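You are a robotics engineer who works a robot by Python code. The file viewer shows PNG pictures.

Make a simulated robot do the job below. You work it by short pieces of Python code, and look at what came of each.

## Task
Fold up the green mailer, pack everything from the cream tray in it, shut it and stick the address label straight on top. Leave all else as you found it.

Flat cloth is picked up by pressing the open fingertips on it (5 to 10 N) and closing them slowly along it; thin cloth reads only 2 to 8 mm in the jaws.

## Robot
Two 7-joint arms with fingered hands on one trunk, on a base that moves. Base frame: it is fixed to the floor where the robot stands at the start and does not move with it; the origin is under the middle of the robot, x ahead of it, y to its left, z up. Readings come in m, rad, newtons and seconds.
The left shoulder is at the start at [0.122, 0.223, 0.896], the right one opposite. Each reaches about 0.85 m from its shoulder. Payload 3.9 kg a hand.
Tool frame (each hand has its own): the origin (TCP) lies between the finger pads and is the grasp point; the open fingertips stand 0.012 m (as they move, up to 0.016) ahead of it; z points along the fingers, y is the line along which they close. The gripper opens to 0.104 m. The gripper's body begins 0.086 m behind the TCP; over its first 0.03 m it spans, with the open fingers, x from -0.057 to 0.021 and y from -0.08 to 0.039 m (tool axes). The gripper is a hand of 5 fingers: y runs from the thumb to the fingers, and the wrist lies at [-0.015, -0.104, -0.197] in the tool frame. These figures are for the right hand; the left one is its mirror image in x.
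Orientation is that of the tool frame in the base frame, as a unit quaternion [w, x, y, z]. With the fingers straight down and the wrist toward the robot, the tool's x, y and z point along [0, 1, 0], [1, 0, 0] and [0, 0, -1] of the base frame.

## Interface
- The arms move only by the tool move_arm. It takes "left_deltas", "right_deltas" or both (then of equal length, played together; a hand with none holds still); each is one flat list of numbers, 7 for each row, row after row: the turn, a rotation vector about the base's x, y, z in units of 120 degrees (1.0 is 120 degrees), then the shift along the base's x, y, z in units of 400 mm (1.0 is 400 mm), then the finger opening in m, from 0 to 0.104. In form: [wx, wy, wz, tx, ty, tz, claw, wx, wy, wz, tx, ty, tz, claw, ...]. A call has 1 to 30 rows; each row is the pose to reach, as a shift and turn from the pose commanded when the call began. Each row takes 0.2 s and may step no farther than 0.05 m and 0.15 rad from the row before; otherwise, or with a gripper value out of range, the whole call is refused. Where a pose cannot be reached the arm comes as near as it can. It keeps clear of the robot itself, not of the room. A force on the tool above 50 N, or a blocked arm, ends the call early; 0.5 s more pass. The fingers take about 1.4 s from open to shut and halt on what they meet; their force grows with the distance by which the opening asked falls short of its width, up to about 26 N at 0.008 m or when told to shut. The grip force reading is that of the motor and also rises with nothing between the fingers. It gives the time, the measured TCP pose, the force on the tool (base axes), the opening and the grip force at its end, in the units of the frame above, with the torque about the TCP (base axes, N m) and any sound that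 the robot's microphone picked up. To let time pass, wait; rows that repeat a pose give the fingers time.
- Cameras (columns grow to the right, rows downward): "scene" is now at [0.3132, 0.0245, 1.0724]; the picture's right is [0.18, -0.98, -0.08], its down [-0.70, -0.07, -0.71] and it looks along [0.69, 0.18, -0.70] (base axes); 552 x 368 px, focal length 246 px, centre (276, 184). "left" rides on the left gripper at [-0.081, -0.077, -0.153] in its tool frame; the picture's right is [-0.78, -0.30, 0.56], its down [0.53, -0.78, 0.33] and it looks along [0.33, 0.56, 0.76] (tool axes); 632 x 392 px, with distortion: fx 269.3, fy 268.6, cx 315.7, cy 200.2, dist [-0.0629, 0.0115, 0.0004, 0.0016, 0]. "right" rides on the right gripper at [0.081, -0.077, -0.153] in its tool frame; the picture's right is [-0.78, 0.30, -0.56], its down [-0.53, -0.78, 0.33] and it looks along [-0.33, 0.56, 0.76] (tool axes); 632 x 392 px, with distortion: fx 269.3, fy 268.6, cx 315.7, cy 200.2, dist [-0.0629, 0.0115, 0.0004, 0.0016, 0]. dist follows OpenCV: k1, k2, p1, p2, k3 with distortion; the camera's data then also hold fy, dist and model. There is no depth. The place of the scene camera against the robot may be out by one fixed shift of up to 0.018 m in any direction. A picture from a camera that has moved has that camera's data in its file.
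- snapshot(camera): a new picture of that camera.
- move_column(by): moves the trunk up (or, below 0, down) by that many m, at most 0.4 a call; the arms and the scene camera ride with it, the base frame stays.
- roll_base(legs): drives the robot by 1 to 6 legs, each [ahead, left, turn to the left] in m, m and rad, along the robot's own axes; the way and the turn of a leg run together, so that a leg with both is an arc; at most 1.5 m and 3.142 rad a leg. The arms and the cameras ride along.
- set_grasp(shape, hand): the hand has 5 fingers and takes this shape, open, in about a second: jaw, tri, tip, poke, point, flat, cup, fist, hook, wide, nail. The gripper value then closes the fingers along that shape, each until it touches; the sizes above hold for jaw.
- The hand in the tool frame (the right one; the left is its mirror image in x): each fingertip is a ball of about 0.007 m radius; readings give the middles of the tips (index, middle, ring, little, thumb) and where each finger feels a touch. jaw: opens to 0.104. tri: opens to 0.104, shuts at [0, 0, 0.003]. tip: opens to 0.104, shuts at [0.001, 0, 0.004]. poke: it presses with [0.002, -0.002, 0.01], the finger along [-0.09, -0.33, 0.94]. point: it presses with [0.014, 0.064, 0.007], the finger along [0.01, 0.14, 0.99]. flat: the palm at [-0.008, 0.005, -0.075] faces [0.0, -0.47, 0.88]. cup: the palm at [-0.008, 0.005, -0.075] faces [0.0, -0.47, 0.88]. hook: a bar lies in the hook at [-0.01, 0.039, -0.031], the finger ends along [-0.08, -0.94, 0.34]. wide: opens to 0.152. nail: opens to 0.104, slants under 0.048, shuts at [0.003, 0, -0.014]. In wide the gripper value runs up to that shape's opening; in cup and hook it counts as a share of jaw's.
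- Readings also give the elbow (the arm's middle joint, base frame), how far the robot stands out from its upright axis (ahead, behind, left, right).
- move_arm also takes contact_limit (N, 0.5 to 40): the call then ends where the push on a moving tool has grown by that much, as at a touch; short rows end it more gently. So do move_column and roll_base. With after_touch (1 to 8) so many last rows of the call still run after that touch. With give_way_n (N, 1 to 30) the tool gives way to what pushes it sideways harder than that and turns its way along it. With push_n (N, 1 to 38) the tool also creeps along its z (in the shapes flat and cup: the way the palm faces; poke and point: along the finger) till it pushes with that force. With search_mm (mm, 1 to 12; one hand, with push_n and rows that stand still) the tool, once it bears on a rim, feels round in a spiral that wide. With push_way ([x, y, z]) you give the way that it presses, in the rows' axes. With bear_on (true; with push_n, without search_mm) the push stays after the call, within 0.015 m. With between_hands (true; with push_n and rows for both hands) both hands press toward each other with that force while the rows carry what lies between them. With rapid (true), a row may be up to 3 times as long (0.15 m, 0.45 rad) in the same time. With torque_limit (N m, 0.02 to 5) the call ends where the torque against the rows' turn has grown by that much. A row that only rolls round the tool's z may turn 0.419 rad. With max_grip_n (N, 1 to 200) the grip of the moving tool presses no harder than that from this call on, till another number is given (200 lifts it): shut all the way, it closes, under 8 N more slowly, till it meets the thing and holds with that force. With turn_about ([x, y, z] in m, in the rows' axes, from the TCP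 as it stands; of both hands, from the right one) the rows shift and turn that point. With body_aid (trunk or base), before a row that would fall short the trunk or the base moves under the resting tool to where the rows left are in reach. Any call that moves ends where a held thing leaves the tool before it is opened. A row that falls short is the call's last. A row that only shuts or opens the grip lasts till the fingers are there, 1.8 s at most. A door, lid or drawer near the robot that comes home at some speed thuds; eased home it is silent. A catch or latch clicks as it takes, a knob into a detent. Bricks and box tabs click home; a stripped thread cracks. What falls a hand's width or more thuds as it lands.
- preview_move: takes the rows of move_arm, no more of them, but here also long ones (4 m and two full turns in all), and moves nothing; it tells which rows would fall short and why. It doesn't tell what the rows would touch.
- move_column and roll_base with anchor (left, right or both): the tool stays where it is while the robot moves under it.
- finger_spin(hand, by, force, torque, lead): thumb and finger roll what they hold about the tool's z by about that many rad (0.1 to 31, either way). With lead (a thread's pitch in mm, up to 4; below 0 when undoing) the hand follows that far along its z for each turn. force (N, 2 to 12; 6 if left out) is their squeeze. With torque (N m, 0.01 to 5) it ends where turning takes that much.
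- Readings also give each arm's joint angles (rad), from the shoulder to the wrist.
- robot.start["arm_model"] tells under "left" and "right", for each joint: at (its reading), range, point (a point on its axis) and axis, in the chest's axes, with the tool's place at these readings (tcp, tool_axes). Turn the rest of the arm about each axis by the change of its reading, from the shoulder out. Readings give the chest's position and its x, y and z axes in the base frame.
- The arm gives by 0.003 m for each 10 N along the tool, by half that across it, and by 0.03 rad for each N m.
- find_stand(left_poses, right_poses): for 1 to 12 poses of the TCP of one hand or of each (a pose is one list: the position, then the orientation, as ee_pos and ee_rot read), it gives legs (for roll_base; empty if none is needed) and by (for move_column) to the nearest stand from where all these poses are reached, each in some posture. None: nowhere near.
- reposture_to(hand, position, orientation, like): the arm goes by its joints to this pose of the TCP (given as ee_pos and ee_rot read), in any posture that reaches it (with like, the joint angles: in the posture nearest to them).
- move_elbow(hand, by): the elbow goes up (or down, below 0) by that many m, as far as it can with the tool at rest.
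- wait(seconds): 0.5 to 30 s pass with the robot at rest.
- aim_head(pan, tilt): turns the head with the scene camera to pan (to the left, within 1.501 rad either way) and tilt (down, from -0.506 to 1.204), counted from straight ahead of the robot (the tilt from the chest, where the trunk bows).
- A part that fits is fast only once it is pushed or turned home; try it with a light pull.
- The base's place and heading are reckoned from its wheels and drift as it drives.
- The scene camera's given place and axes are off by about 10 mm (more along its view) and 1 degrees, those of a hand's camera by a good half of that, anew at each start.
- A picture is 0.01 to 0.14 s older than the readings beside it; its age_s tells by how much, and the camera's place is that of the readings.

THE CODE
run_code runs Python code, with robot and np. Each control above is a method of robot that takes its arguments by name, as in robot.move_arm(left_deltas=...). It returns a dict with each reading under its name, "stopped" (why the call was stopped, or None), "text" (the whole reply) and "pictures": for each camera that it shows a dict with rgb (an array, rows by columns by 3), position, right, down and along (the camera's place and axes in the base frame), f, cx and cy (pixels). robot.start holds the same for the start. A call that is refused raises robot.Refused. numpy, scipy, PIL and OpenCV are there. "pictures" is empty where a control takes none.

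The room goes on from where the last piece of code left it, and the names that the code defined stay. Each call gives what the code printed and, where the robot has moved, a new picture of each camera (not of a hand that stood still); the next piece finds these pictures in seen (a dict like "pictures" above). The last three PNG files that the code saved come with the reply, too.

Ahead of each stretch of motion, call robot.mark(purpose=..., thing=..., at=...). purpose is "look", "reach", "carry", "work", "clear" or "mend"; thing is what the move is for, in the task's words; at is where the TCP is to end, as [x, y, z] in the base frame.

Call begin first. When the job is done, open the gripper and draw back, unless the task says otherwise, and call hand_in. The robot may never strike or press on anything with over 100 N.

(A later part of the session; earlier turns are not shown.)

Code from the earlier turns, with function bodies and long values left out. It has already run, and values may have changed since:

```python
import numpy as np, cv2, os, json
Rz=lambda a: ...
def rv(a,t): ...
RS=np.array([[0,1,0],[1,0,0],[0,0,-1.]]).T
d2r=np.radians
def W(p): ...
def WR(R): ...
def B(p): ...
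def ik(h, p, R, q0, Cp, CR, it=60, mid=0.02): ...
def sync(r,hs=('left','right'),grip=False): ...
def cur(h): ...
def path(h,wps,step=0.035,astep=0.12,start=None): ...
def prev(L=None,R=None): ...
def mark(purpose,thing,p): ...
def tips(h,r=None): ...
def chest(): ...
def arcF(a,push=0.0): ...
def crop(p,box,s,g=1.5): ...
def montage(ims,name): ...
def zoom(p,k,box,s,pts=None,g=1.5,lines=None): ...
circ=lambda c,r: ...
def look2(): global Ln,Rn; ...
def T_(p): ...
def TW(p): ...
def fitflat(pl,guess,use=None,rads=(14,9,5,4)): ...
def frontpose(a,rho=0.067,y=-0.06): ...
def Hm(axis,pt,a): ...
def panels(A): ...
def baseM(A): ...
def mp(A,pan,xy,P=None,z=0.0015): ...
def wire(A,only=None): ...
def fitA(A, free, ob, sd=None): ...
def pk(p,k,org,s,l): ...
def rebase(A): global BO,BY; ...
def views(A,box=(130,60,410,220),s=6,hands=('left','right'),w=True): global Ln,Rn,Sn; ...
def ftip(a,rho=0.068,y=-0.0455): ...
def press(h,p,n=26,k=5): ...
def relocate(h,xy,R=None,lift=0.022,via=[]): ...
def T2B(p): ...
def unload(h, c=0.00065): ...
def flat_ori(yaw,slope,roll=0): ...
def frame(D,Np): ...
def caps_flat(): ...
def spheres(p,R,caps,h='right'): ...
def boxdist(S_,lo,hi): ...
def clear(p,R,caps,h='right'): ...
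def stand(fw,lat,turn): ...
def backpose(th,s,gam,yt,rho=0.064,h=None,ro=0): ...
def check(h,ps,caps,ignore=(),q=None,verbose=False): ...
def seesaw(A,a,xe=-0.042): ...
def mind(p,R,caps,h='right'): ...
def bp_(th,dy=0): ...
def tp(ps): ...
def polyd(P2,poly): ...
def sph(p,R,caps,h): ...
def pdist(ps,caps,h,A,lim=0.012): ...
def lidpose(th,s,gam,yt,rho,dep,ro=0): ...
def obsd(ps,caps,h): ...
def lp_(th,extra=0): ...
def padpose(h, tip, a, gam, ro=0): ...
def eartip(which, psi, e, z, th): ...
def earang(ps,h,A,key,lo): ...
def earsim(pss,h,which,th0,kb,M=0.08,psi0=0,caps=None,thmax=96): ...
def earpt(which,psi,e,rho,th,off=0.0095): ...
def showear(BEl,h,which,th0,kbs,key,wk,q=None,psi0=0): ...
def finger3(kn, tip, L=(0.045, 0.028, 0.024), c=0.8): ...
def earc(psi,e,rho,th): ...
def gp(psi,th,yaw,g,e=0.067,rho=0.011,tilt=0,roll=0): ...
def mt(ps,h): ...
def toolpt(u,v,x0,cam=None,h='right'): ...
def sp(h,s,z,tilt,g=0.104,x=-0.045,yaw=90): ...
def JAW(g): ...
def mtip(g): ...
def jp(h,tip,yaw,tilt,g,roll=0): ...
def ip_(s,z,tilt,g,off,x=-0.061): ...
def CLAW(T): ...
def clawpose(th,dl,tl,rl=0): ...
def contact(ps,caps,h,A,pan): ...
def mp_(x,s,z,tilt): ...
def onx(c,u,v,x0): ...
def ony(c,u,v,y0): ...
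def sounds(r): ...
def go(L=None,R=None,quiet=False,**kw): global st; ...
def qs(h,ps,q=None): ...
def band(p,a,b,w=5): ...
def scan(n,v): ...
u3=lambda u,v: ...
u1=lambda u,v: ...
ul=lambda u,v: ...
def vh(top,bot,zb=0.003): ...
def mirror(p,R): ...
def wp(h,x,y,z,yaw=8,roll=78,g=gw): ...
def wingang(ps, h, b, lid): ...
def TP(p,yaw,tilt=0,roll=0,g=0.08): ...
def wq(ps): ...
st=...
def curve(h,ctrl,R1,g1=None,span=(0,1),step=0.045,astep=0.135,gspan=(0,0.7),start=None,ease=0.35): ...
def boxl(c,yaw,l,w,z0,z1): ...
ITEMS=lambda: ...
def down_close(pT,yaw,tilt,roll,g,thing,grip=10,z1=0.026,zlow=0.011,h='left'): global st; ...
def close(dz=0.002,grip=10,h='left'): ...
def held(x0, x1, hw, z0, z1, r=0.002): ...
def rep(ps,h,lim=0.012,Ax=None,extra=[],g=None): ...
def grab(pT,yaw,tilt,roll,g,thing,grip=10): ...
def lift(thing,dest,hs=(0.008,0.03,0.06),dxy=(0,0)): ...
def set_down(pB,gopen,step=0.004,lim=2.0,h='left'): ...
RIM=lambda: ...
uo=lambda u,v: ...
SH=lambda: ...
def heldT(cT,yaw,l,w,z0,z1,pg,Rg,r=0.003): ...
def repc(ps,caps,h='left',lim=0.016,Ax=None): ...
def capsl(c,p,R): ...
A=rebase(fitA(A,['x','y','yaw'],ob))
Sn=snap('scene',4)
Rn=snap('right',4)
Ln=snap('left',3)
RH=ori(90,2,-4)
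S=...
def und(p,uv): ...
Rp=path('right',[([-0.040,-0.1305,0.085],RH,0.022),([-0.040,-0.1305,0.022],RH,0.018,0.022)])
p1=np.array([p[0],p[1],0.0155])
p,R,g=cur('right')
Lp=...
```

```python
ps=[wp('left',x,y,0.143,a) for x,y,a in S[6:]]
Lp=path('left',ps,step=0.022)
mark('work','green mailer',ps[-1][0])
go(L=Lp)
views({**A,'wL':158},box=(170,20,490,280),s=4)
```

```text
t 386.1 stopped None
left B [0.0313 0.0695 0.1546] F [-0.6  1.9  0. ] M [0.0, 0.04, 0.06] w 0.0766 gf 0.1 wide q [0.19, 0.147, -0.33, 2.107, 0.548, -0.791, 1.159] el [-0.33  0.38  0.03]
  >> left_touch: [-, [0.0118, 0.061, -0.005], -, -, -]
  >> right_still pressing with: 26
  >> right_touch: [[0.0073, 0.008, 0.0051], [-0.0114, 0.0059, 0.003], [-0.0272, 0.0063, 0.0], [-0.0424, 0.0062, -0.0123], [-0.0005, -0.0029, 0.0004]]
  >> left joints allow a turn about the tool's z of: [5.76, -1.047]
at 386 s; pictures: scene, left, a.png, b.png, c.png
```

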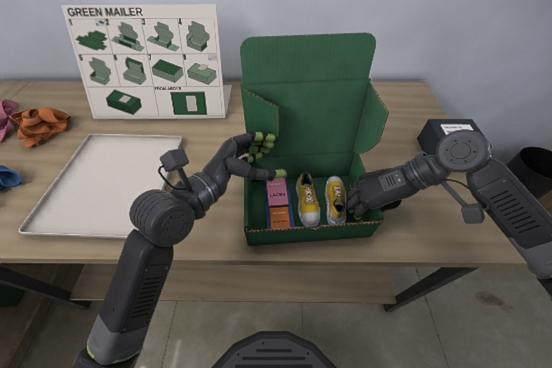

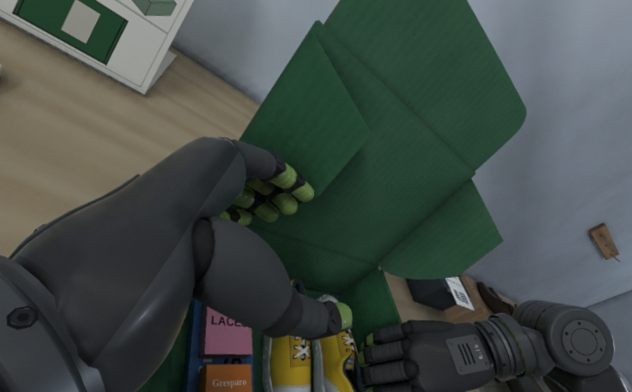

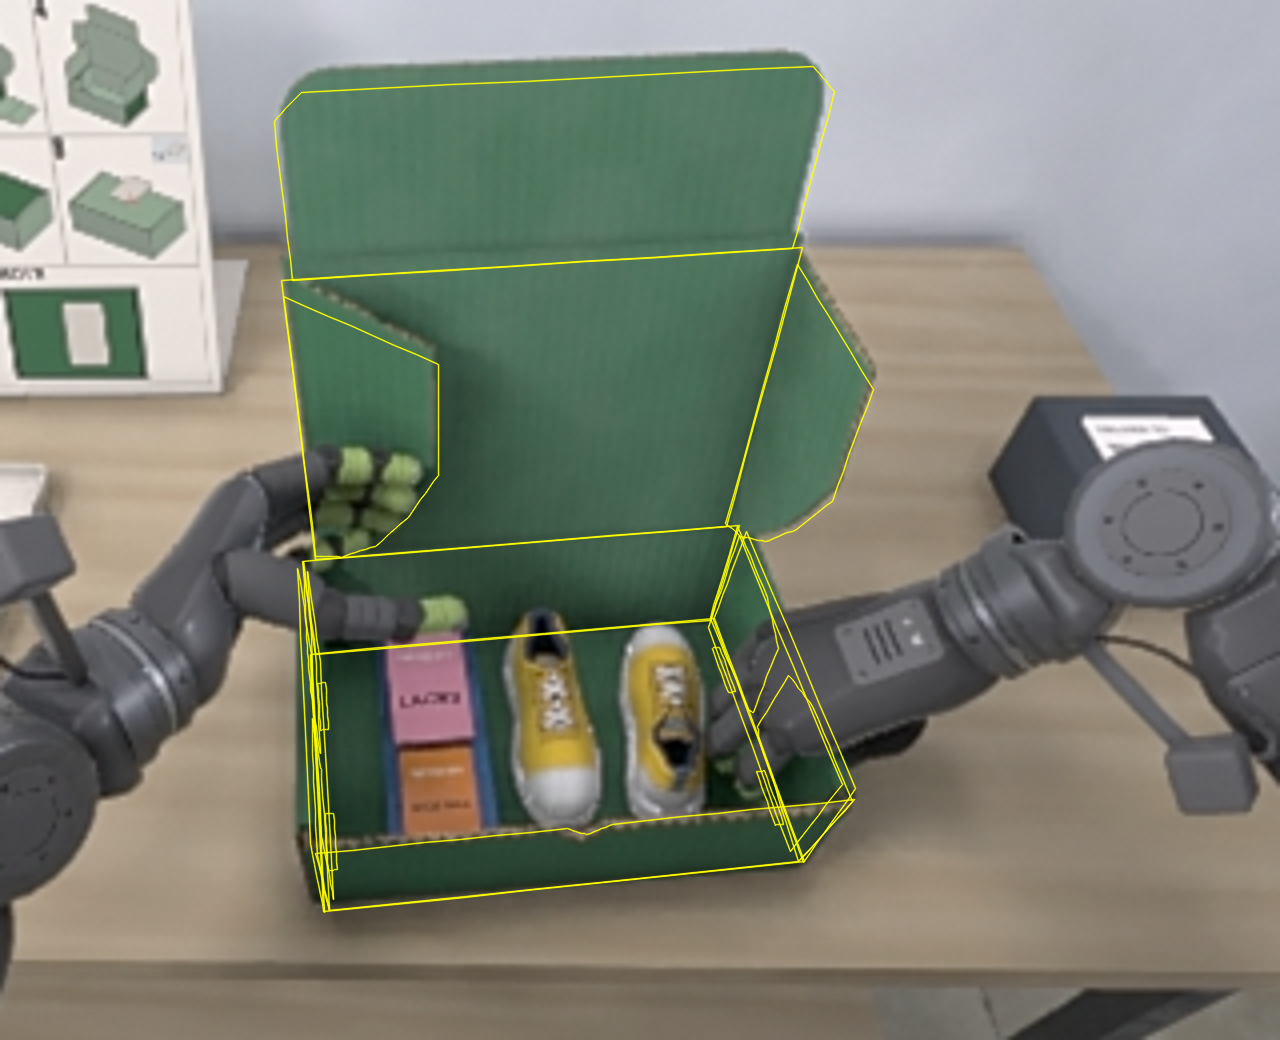

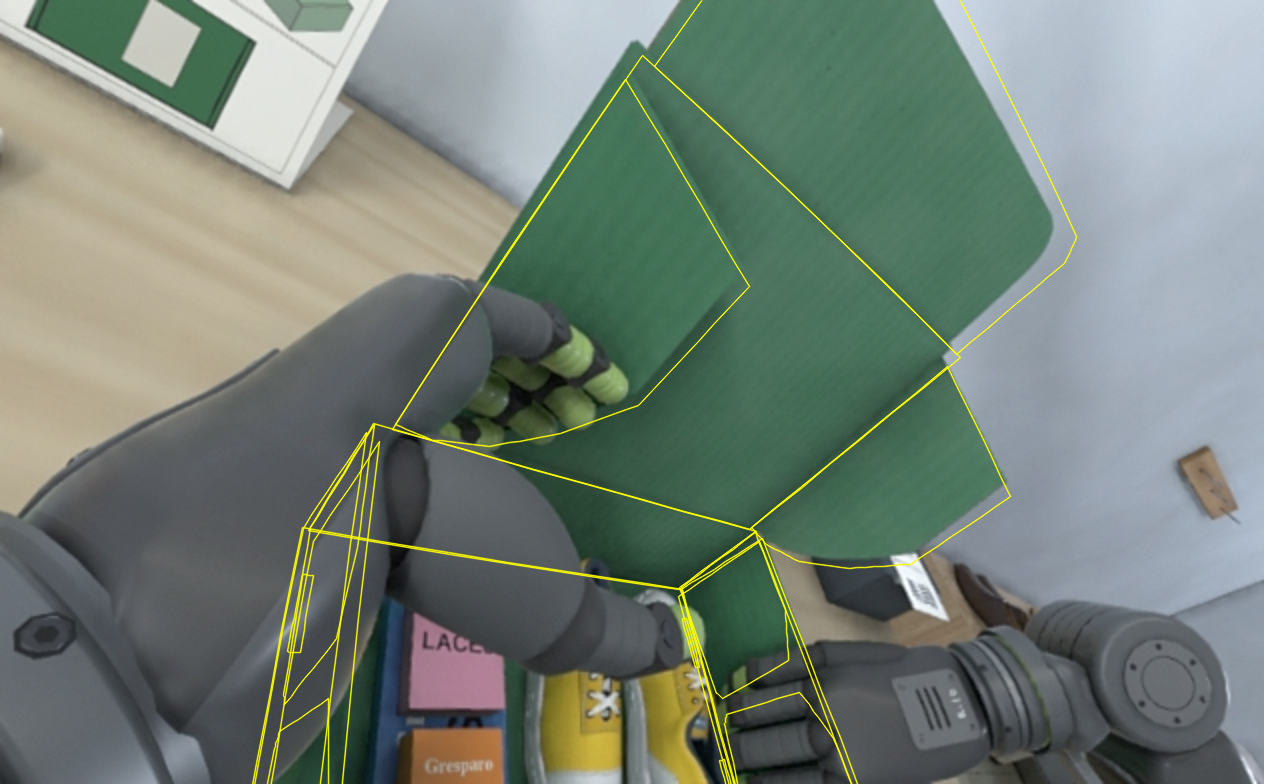

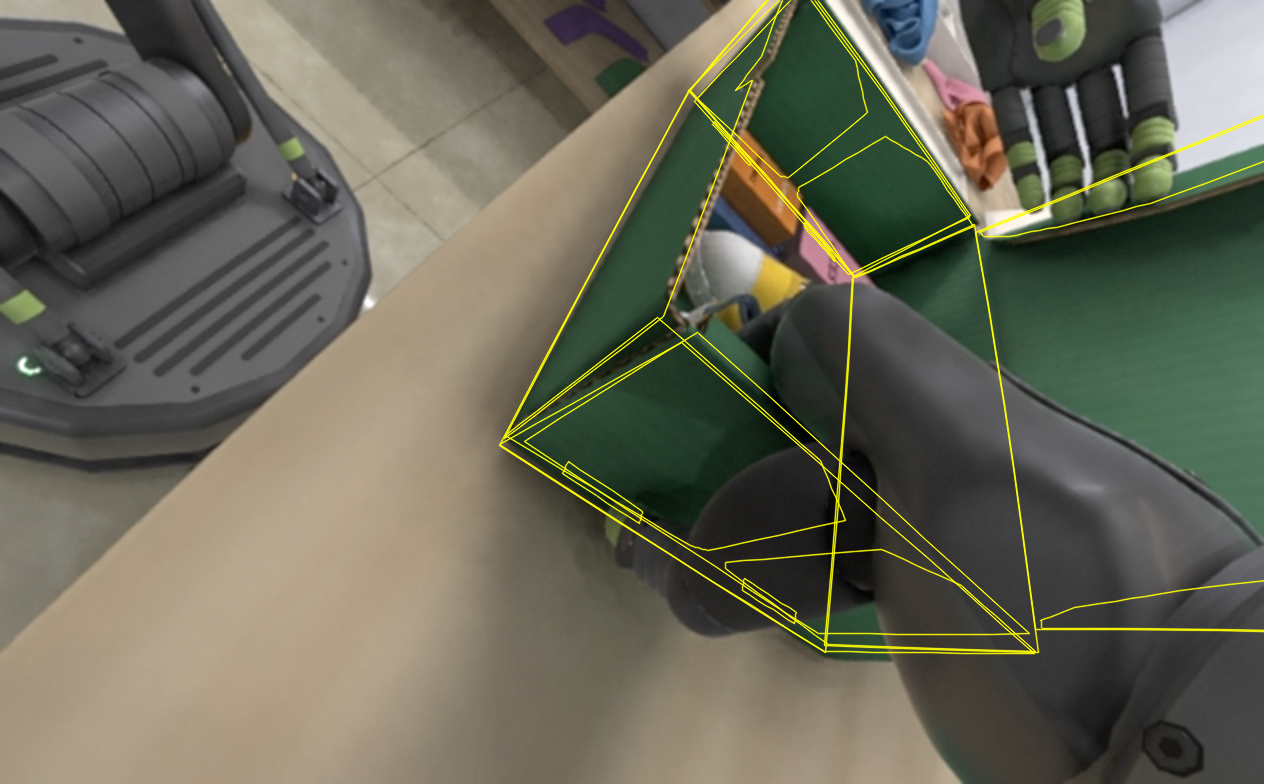

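```python
from scipy.spatial.transform import Rotation as Rot
def RT(tau,rho,yaw=0): return Rz(d2r(yaw))@rv([0,1,0],-d2r(tau))@rv([1,0,0],d2r(rho))@RS
def chain(phi,th,Hx=0.0934,Hz=0.0825):
    H=np.array([Hx,0,Hz]);u=np.array([-np.cos(d2r(phi)),0,np.sin(d2r(phi))]);C=H+0.169*u
    a=d2r(phi-th);t=np.array([-np.cos(a),0,np.sin(a)]);n=np.array([np.sin(a),0,np.cos(a)])
    return C,t,n
q0=np.array(st['left_joint angles']);Cp,CR=chest()
for rho in (0,-15,-30):
  for y in (0.03,):
    print('rho',rho,'y',y)
    ps=[]
    for tau in (10,20,35,50,65,80,90):
        C,t,n=chain(96,max(0,tau-20));p=C+0.048*t+[0,y,0]
        ps.append((p,RT(tau,rho),0.0))
    q=np.array([1.2,0.4,-0.8,1.6,1.2,-1.5,0.0])
    for i,(p,R,g_) in enumerate(ps):
        q,e,er,mg,el=ik('left',W(p),WR(R),q,Cp,CR,60);print(i,p.round(3),q.round(2),round(e,4),round(er,3),round(mg,2),B(el).round(2),(p+R@[0.015,-0.104,-0.197]).round(2))
```

```text
rho 0 y 0.03
0 [0.116 0.03  0.298] [ 1.92  0.15 -1.54  1.47  1.03 -1.54  1.42] 0.0 0.0 0.46 [-0.08  0.34  0.44] [-0.02  0.04  0.47]
1 [0.116 0.03  0.298] [ 1.93  0.17 -1.61  1.61  0.86 -1.55  1.55] 0.0 0.0 0.46 [-0.08  0.35  0.44] [-0.05  0.04  0.45]
2 [0.104 0.03  0.298] [ 1.84  0.17 -1.62  1.79  0.52 -1.69  1.68] 0.0 0.0 0.32 [-0.07  0.35  0.41] [-0.09  0.04  0.4 ]
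3 [0.092 0.03  0.294] [ 1.42  0.14 -1.39  1.9  -0.17 -1.83  1.36] 0.0 0.0 0.18 [-0.07  0.34  0.28] [-0.13  0.04  0.34]
4 [0.081 0.03  0.288] [ 0.78 -0.03 -1.02  1.91 -0.95 -1.39  0.95] 0.0 0.0 0.37 [-0.17  0.3   0.11] [-0.14  0.04  0.28]
5 [0.072 0.03  0.279] [ 0.66  0.02 -1.06  1.83 -1.33 -1.2   1.2 ] 0.0 0.0 0.42 [-0.2   0.31  0.08] [-0.14  0.04  0.21]
6 [0.068 0.03  0.272] [ 0.67  0.06 -1.12  1.74 -1.55 -1.21  1.42] 0.0 0.0 0.46 [-0.2   0.33  0.08] [-0.13  0.04  0.17]
rho -15 y 0.03
0 [0.116 0.03  0.298] [ 1.74  0.28 -1.34  1.62  0.9  -1.46  1.47] 0.0 0.0 0.55 [-0.07  0.38  0.39] [-0.02  0.1   0.46]
1 [0.116 0.03  0.298] [ 1.74  0.31 -1.41  1.74  0.72 -1.44  1.58] 0.0 0.0 0.57 [-0.07  0.39  0.38] [-0.05  0.1   0.44]
2 [0.104 0.03  0.298] [ 1.57  0.31 -1.36  1.92  0.3  -1.55  1.58] 0.0 0.0 0.46 [-0.07  0.39  0.33] [-0.09  0.1   0.39]
3 [0.092 0.03  0.294] [ 1.15  0.22 -1.14  2.02 -0.27 -1.52  1.27] 0.0 0.0 0.48 [-0.1   0.37  0.2 ] [-0.12  0.1   0.33]
4 [0.081 0.03  0.288] [ 0.81  0.15 -1.02  2.02 -0.75 -1.22  1.13] 0.0 0.0 0.49 [-0.16  0.35  0.12] [-0.13  0.1   0.27]
5 [0.072 0.03  0.279] [ 0.66  0.17 -1.03  1.94 -1.19 -0.99  1.34] 0.0 0.0 0.57 [-0.2   0.36  0.08] [-0.13  0.1   0.21]
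6 [0.068 0.03  0.272] [ 0.66  0.21 -1.1   1.85 -1.48 -0.98  1.59] 0.0 0.0 0.61 [-0.2   0.38  0.09] [-0.12  0.1   0.17]
rho -30 y 0.03
0 [0.116 0.03  0.298] [ 1.49  0.35 -1.09  1.73  0.77 -1.37  1.47] 0.0 0.0 0.64 [-0.07  0.41  0.31] [-0.01  0.14  0.44]
1 [0.116 0.03  0.298] [ 1.47  0.39 -1.15  1.84  0.58 -1.31  1.53] 0.0 0.0 0.67 [-0.08  0.42  0.3 ] [-0.04  0.14  0.42]
2 [0.104 0.03  0.298] [ 1.27  0.37 -1.09  1.99  0.19 -1.32  1.47] 0.0 0.0 0.52 [-0.09  0.42  0.25] [-0.08  0.14  0.37]
3 [0.092 0.03  0.294] [ 1.    0.32 -1.    2.07 -0.21 -1.19  1.32] 0.0 0.0 0.44 [-0.12  0.4   0.17] [-0.1   0.14  0.32]
4 [0.081 0.03  0.288] [ 0.78  0.29 -0.95  2.07 -0.61 -0.94  1.29] 0.0 0.0 0.45 [-0.17  0.4   0.11] [-0.11  0.14  0.26]
5 [0.072 0.03  0.279] [ 0.58  0.25 -0.88  1.98 -1.12 -0.63  1.49] 0.0 0.0 0.53 [-0.22  0.39  0.07] [-0.11  0.14  0.2 ]
6 [0.068 0.03  0.272] [ 0.64  0.32 -1.01  1.88 -1.53 -0.7   1.87] 0.0 0.0 0.63 [-0.2   0.41  0.09] [-0.1   0.14  0.17]
at 386 s; pictures: none, as the robot has not moved
```

```python
sync(st,['left'])
A2={**A,'wL':78}
L1=path('left',[wp('left',0.054,-0.098,0.145,-4),wp('left',0.037,-0.130,0.148,0),wp('left',0.026,-0.160,0.156,2)],step=0.035)
RP=RT(16,-22)
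L2=curve('left',[L1[-1][0]+[-0.008,0.025,0.03],[-0.01,0.15,0.30],[0.05,0.04,0.375],[0.112,0.012,0.358]],RP,0.04,span=(0.1,0.9),gspan=(0.3,0.9),start=L1[-1],ease=0.2)
rep(L2,'left',0.025,Ax=A2)
for i,q_ in enumerate(L2): print(i,q_[0].round(3),pdist(q_,JAW(q_[2]),'left',A2,0.025))
prev(L=L1+L2)
```

```text
10 rows; near {}
0 [-0.022  0.176  0.193] {}
1 [-0.021  0.176  0.226] {}
2 [-0.016  0.165  0.259] {}
3 [-0.008  0.147  0.289] {}
4 [0.005 0.123 0.315] {}
5 [0.019 0.096 0.337] {}
6 [0.037 0.069 0.353] {}
7 [0.06  0.045 0.362] {}
8 [0.087 0.025 0.363] {}
9 [0.112 0.012 0.358] {}
preview 14 every row is in reach
left fingertips at the last pose, as now bent (base frame): [[0.639, 0.268, 1.151], [0.632, 0.282, 1.144], [0.626, 0.298, 1.142], [0.615, 0.314, 1.149], [0.56, 0.231, 1.124]]
at 386 s; pictures: scene
```

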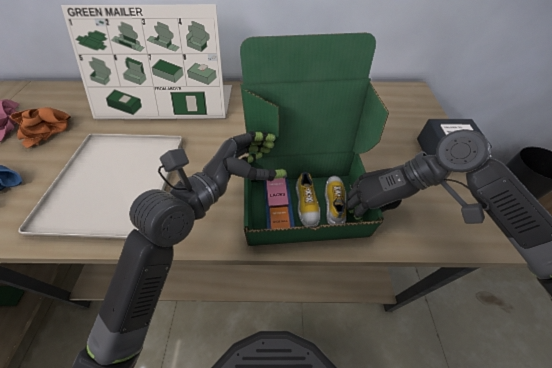

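```python
L2=curve('left',[L1[-1][0]+[-0.008,0.025,0.03],[-0.005,0.14,0.29],[0.05,0.04,0.37],[0.113,0.012,0.35]],RP,0.04,span=(0.1,0.9),gspan=(0.3,0.9),start=L1[-1],ease=0.2)
rep(L2,'left',0.025,Ax=A2)
mark('reach','green mailer',L2[-1][0])
go(L=L1+L2)
A['wL']=78
views(A,box=(170,0,490,280),s=4)
```

```text
10 rows; near {'wL': (21.6, 5.9, 2), 't': (18.3, 8.9, 8)}
t 390.1 stopped None
left B [0.111  0.011  0.3476] F [-0.5 -0.2  0.7] M [0.01, 0.0, 0.02] w 0.041 gf 0.0 wide q [1.557, 0.195, -1.014, 1.688, 0.648, -1.592, 1.37] el [-0.06  0.36  0.33]
  >> right_still pressing with: 26
  >> right_touch: [[0.007, 0.0075, 0.0064], [-0.0112, 0.0061, 0.002], [-0.027, 0.0056, -0.0005], [-0.0417, 0.0055, -0.0115], [0.0006, -0.0032, 0.0008]]
  >> left joints allow a turn about the tool's z of: [2.793, -1.92]
at 390 s; pictures: scene, left, a.png, b.png, c.png
```

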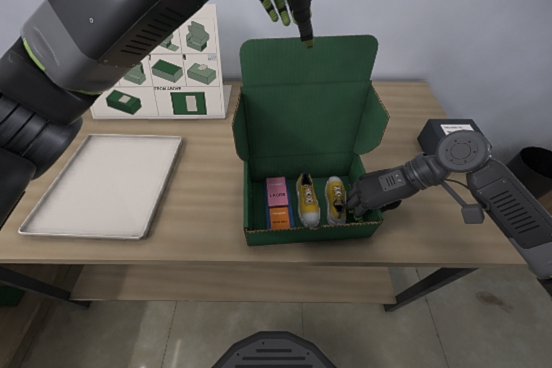

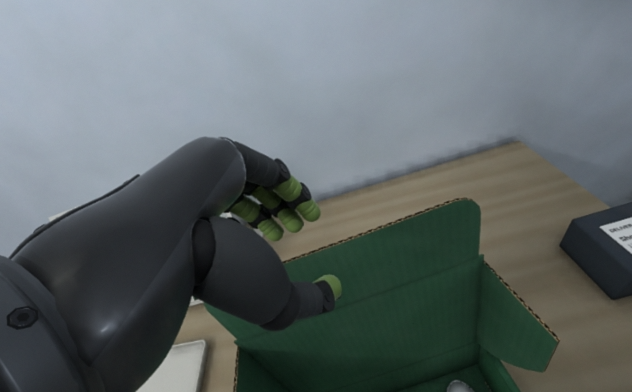

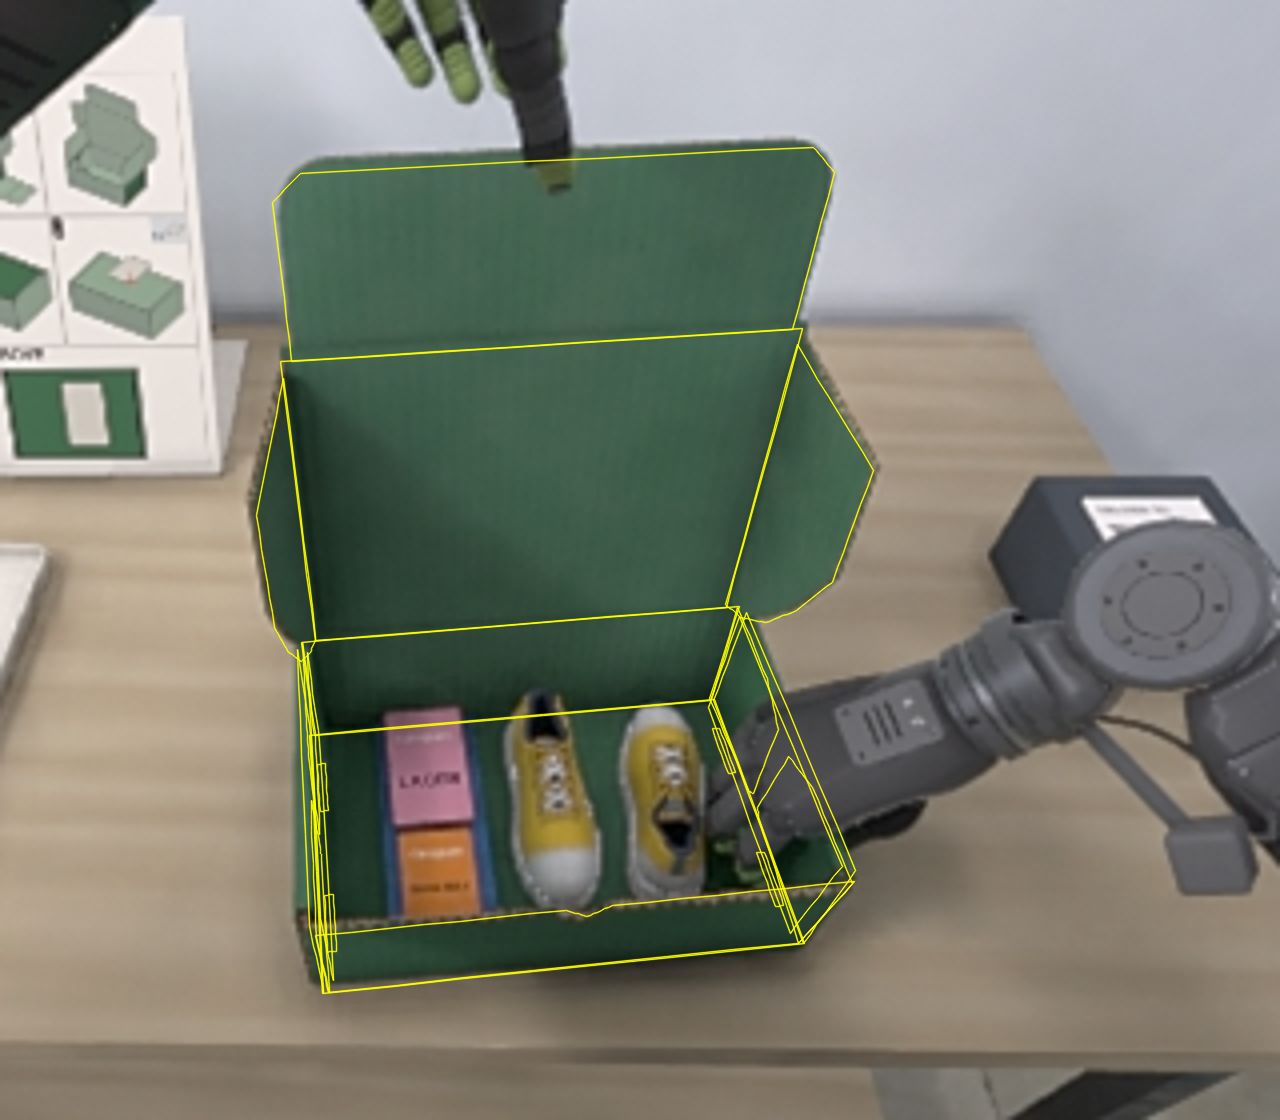

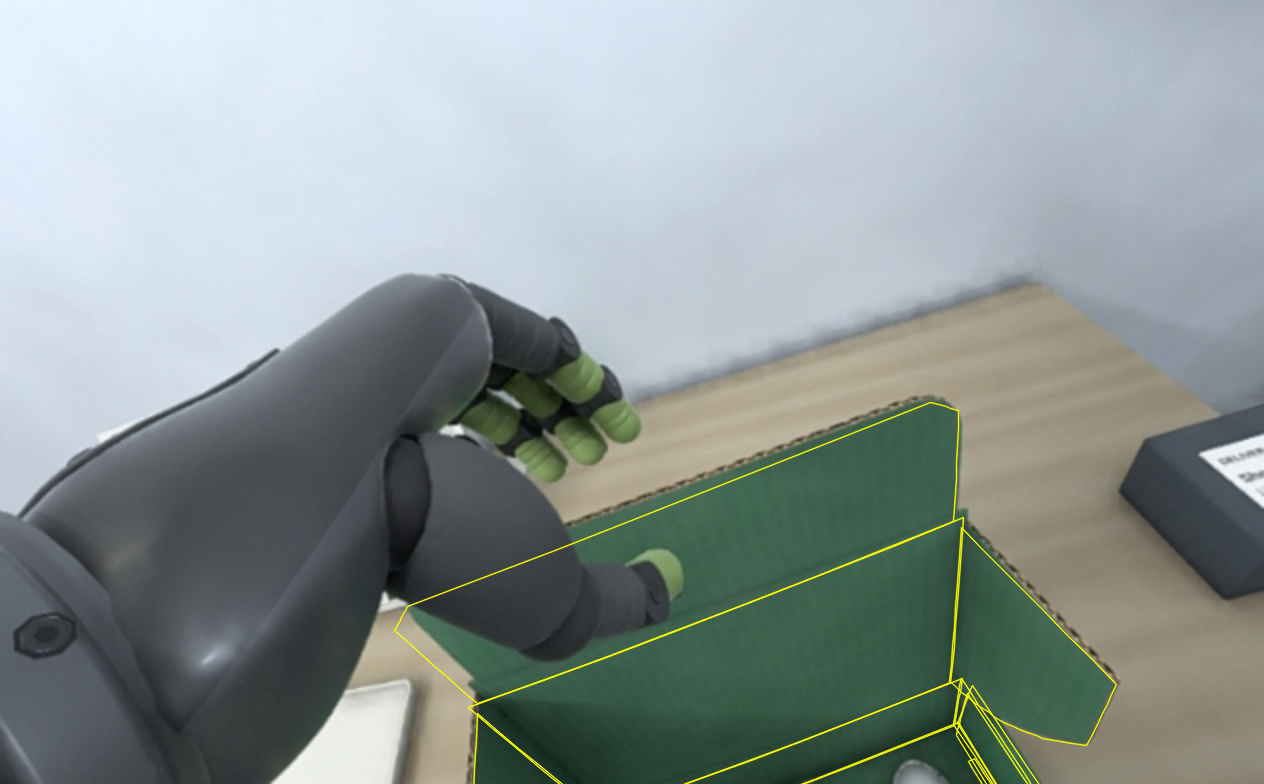

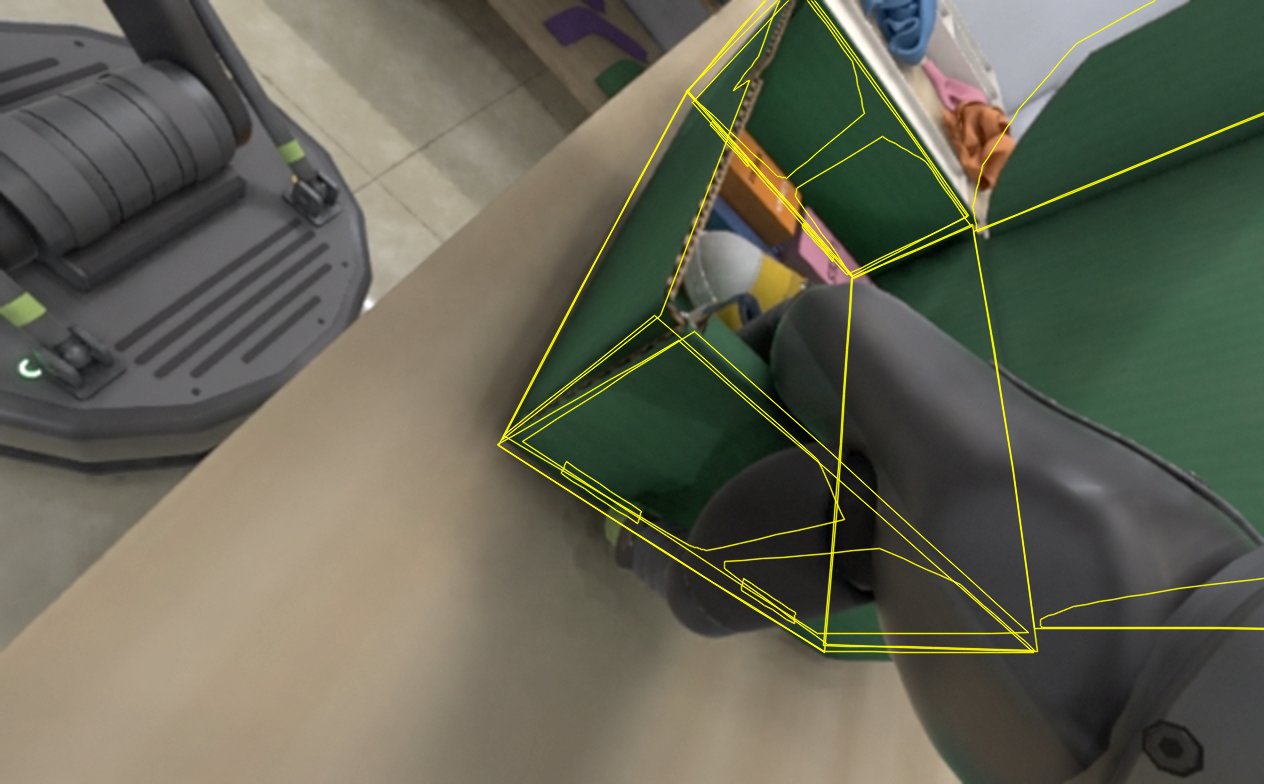

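```python
ob=pk(Sn,'scene',(170,0),4,[(306,983,'base',(-.087,.133)),(802,940,'base',(-.087,-.133)),(282,347,'lid',(.338,.122)),(806,321,'lid',(.338,-.122)),(879,467,'wR',(.306,-.1955)),(249,502,'wL',(.306,.1955)),(400,153,'t',(.415,.1),(.415,-.1)),(750,141,'t',(.415,.1),(.415,-.1))])
ob+=pk(Ln,'left',(0,0),2,[(967,510,'lid',(.338,-.122)),(469,684,'lid',(.338,.122)),(1119,682,'wR',(.306,-.1955)),(600,511,'t',(.415,.1),(.415,-.1)),(900,404,'t',(.415,.1),(.415,-.1))])
ob+=pk(Rn,'right',(0,0),2,[(500,445,'base',(-.087,-.133)),(700,260,'f',(-.1695,.1),(-.1695,-.1)),(780,28,'f',(-.1695,.1),(-.1695,-.1)),(988,237,'b',(.169,.125))])
A3=fitA({**A,'t':0},['x','y','yaw','lid','t','wL','wR','f','b'],ob)
A=rebase(A3);sync(st)
ln=wire(A)
zoom(Sn,'scene',(170,0,490,280),4,None,1.2,ln).save('a.png');zoom(Ln,'left',(0,0,632,392),2,None,1.3,ln).save('b.png');zoom(Rn,'right',(0,0,632,392),2,None,1.3,ln).save('c.png')
print(mp(A,'t',(.338,0)),mp(A,'t',(.415,0)),mp(A,'lid',(.169,0)),cur('left'),cur('right'))
```

```text
{'x': 0.0043, 'y': -0.0002, 'yaw': -1.4746, 'lid': -0.9512, 't': -2.4628, 'wL': 74.6503, 'wR': 77.8449, 'f': 87.2917, 'b': 85.0577} res [ 3.1 -0.7 -0.4  0.5  1.2  1.1  0.4  1.3 -0.7  0.1  0.  -0.2 -0.9 -0.6 -0.   0.7  2.4  1.9 -0.8 -1.7 -0.9  1.2  1.6 -1.7 -1.2  2.6 -4.2  1.7]
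box in table frame [-0.0893 -0.0164  0.    ] 5.42
[0.1109 0.     0.2509] [0.1221 0.     0.3271] [0.0936 0.     0.0827] (array([0.1063, 0.0139, 0.3476]), array([[ 0.0764,  0.9611,  0.2654],
       [ 0.928 ,  0.0288, -0.3714],
       [-0.3646,  0.2747, -0.8897]]), np.float64(0.04)) (array([-0.0412, -0.1296,  0.0119]), array([[-0.9964, -0.0324,  0.0784],
       [-0.0293,  0.9988,  0.0399],
       [-0.0796,  0.0375, -0.9961]]), 0.0)
at 390 s; pictures: a.png, b.png, c.png
```

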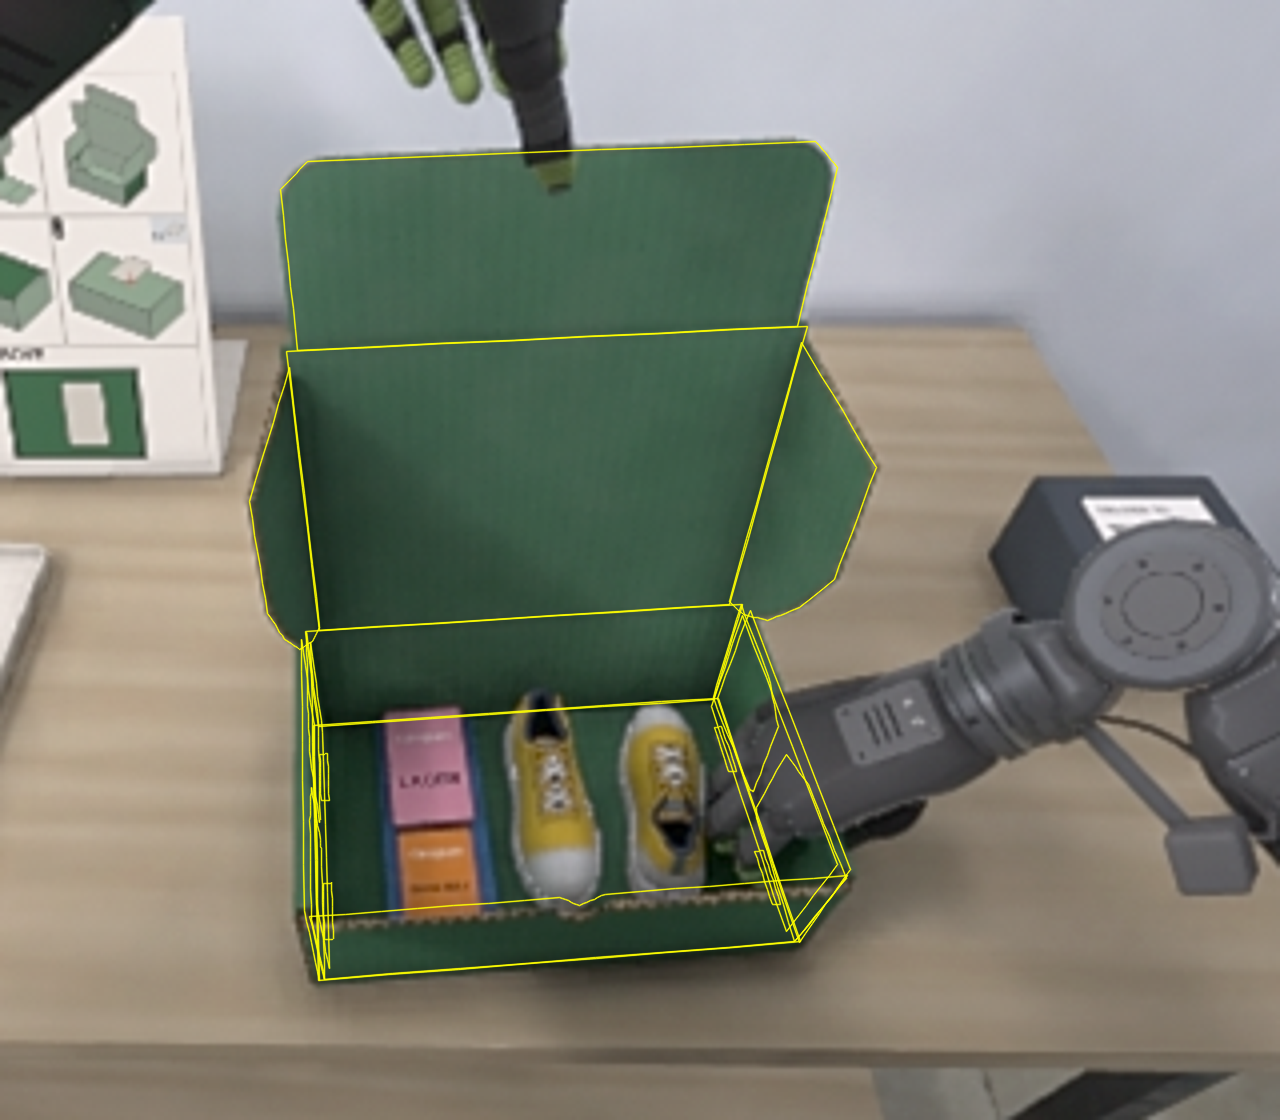

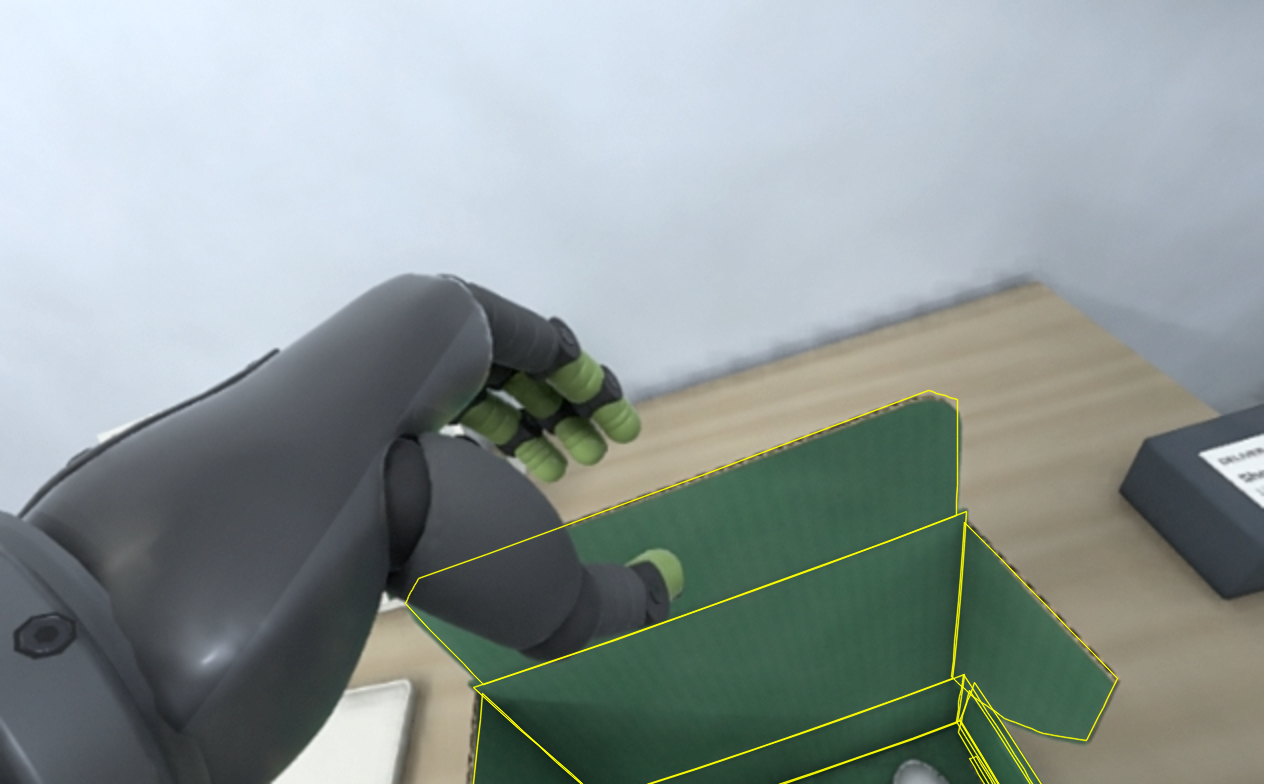

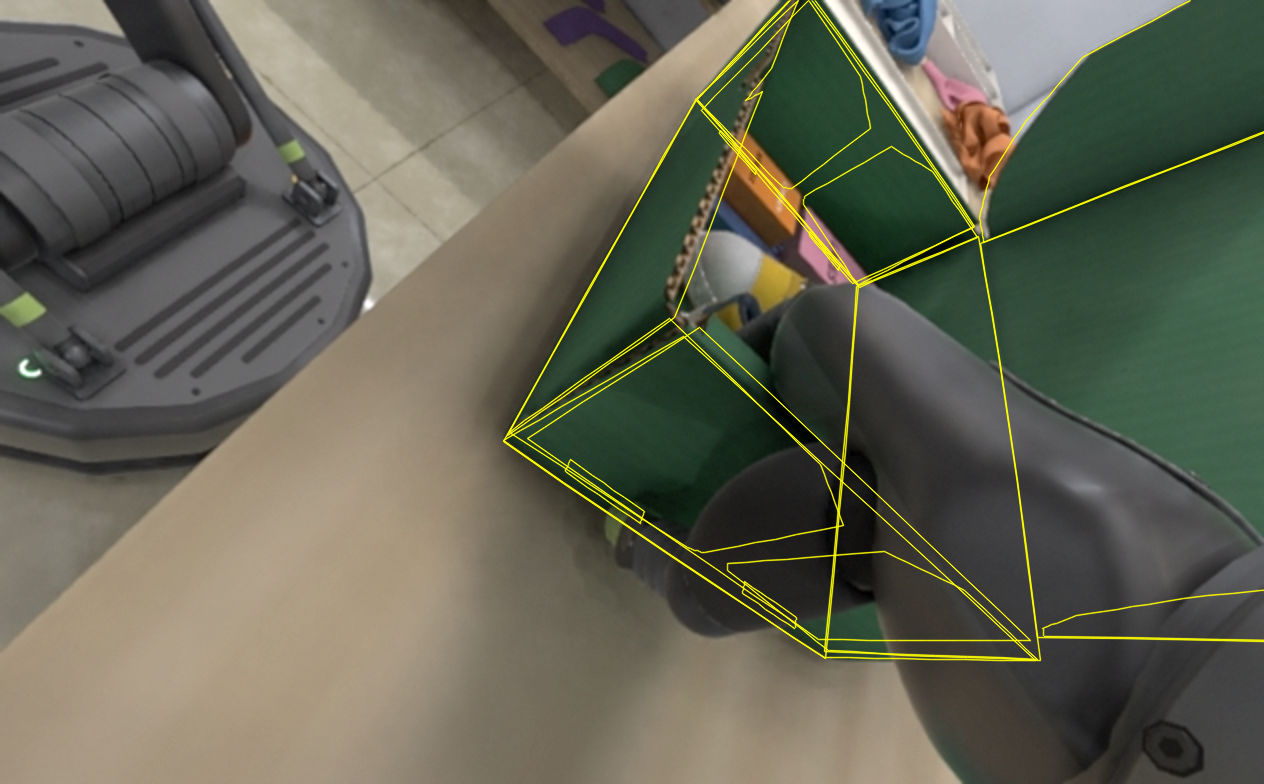

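```python
yT=0.012
C0=mp(A,'t',(.338,0));print(C0)
RP=RT(9,-22)
Lp=path('left',[([0.119,yT,0.332],RT(13,-22),0.038),([0.1175,yT,0.3035],RP,0.030)],step=0.016)
rep(Lp,'left',0.03)
mark('reach','green mailer',Lp[-1][0])
go(L=Lp+[(Lp[-1][0],RP,0.0)],max_grip_n=20)
print(tips('left').round(4),st['right_contact_force'])
views(A,box=(170,0,490,280),s=4,hands=('left',))
```

```text
[0.1109 0.     0.2509]
4 rows; near {'t': (11.0, 1.9, 3)}
t 393.8 stopped None
left B [0.1211 0.0125 0.3043] F [-0.7  1.1 -0.1] M [0.05, 0.01, -0.17] w 0.0002 gf 20.2 wide q [1.496, 0.19, -1.005, 1.592, 0.712, -1.538, 1.302] el [-0.08  0.35  0.31]
  >> left_touch: [[-0.0081, 0.0017, 0.0019], [0.0113, 0.0008, 0.0012], [0.0268, -0.001, -0.0012], [0.0425, -0.0009, -0.013], [-0.0001, -0.0037, 0.0041]]
  >> right_still pressing with: 26
  >> right_touch: [[0.0067, 0.0077, 0.0056], [-0.0115, 0.0053, 0.0015], [-0.0268, 0.0064, 0.0002], [-0.0421, 0.0064, -0.0119], [0.0, -0.0025, 0.0004]]
  >> left joints allow a turn about the tool's z of: [2.443, -1.745]
[[0.1267 0.0049 0.3037]
 [0.1268 0.0219 0.2978]
 [0.1259 0.0388 0.2943]
 [0.1262 0.0565 0.3003]
 [0.1146 0.0102 0.3013]] [-2.0, -2.8, 25.8]
at 394 s; pictures: scene, left, a.png, b.png
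```

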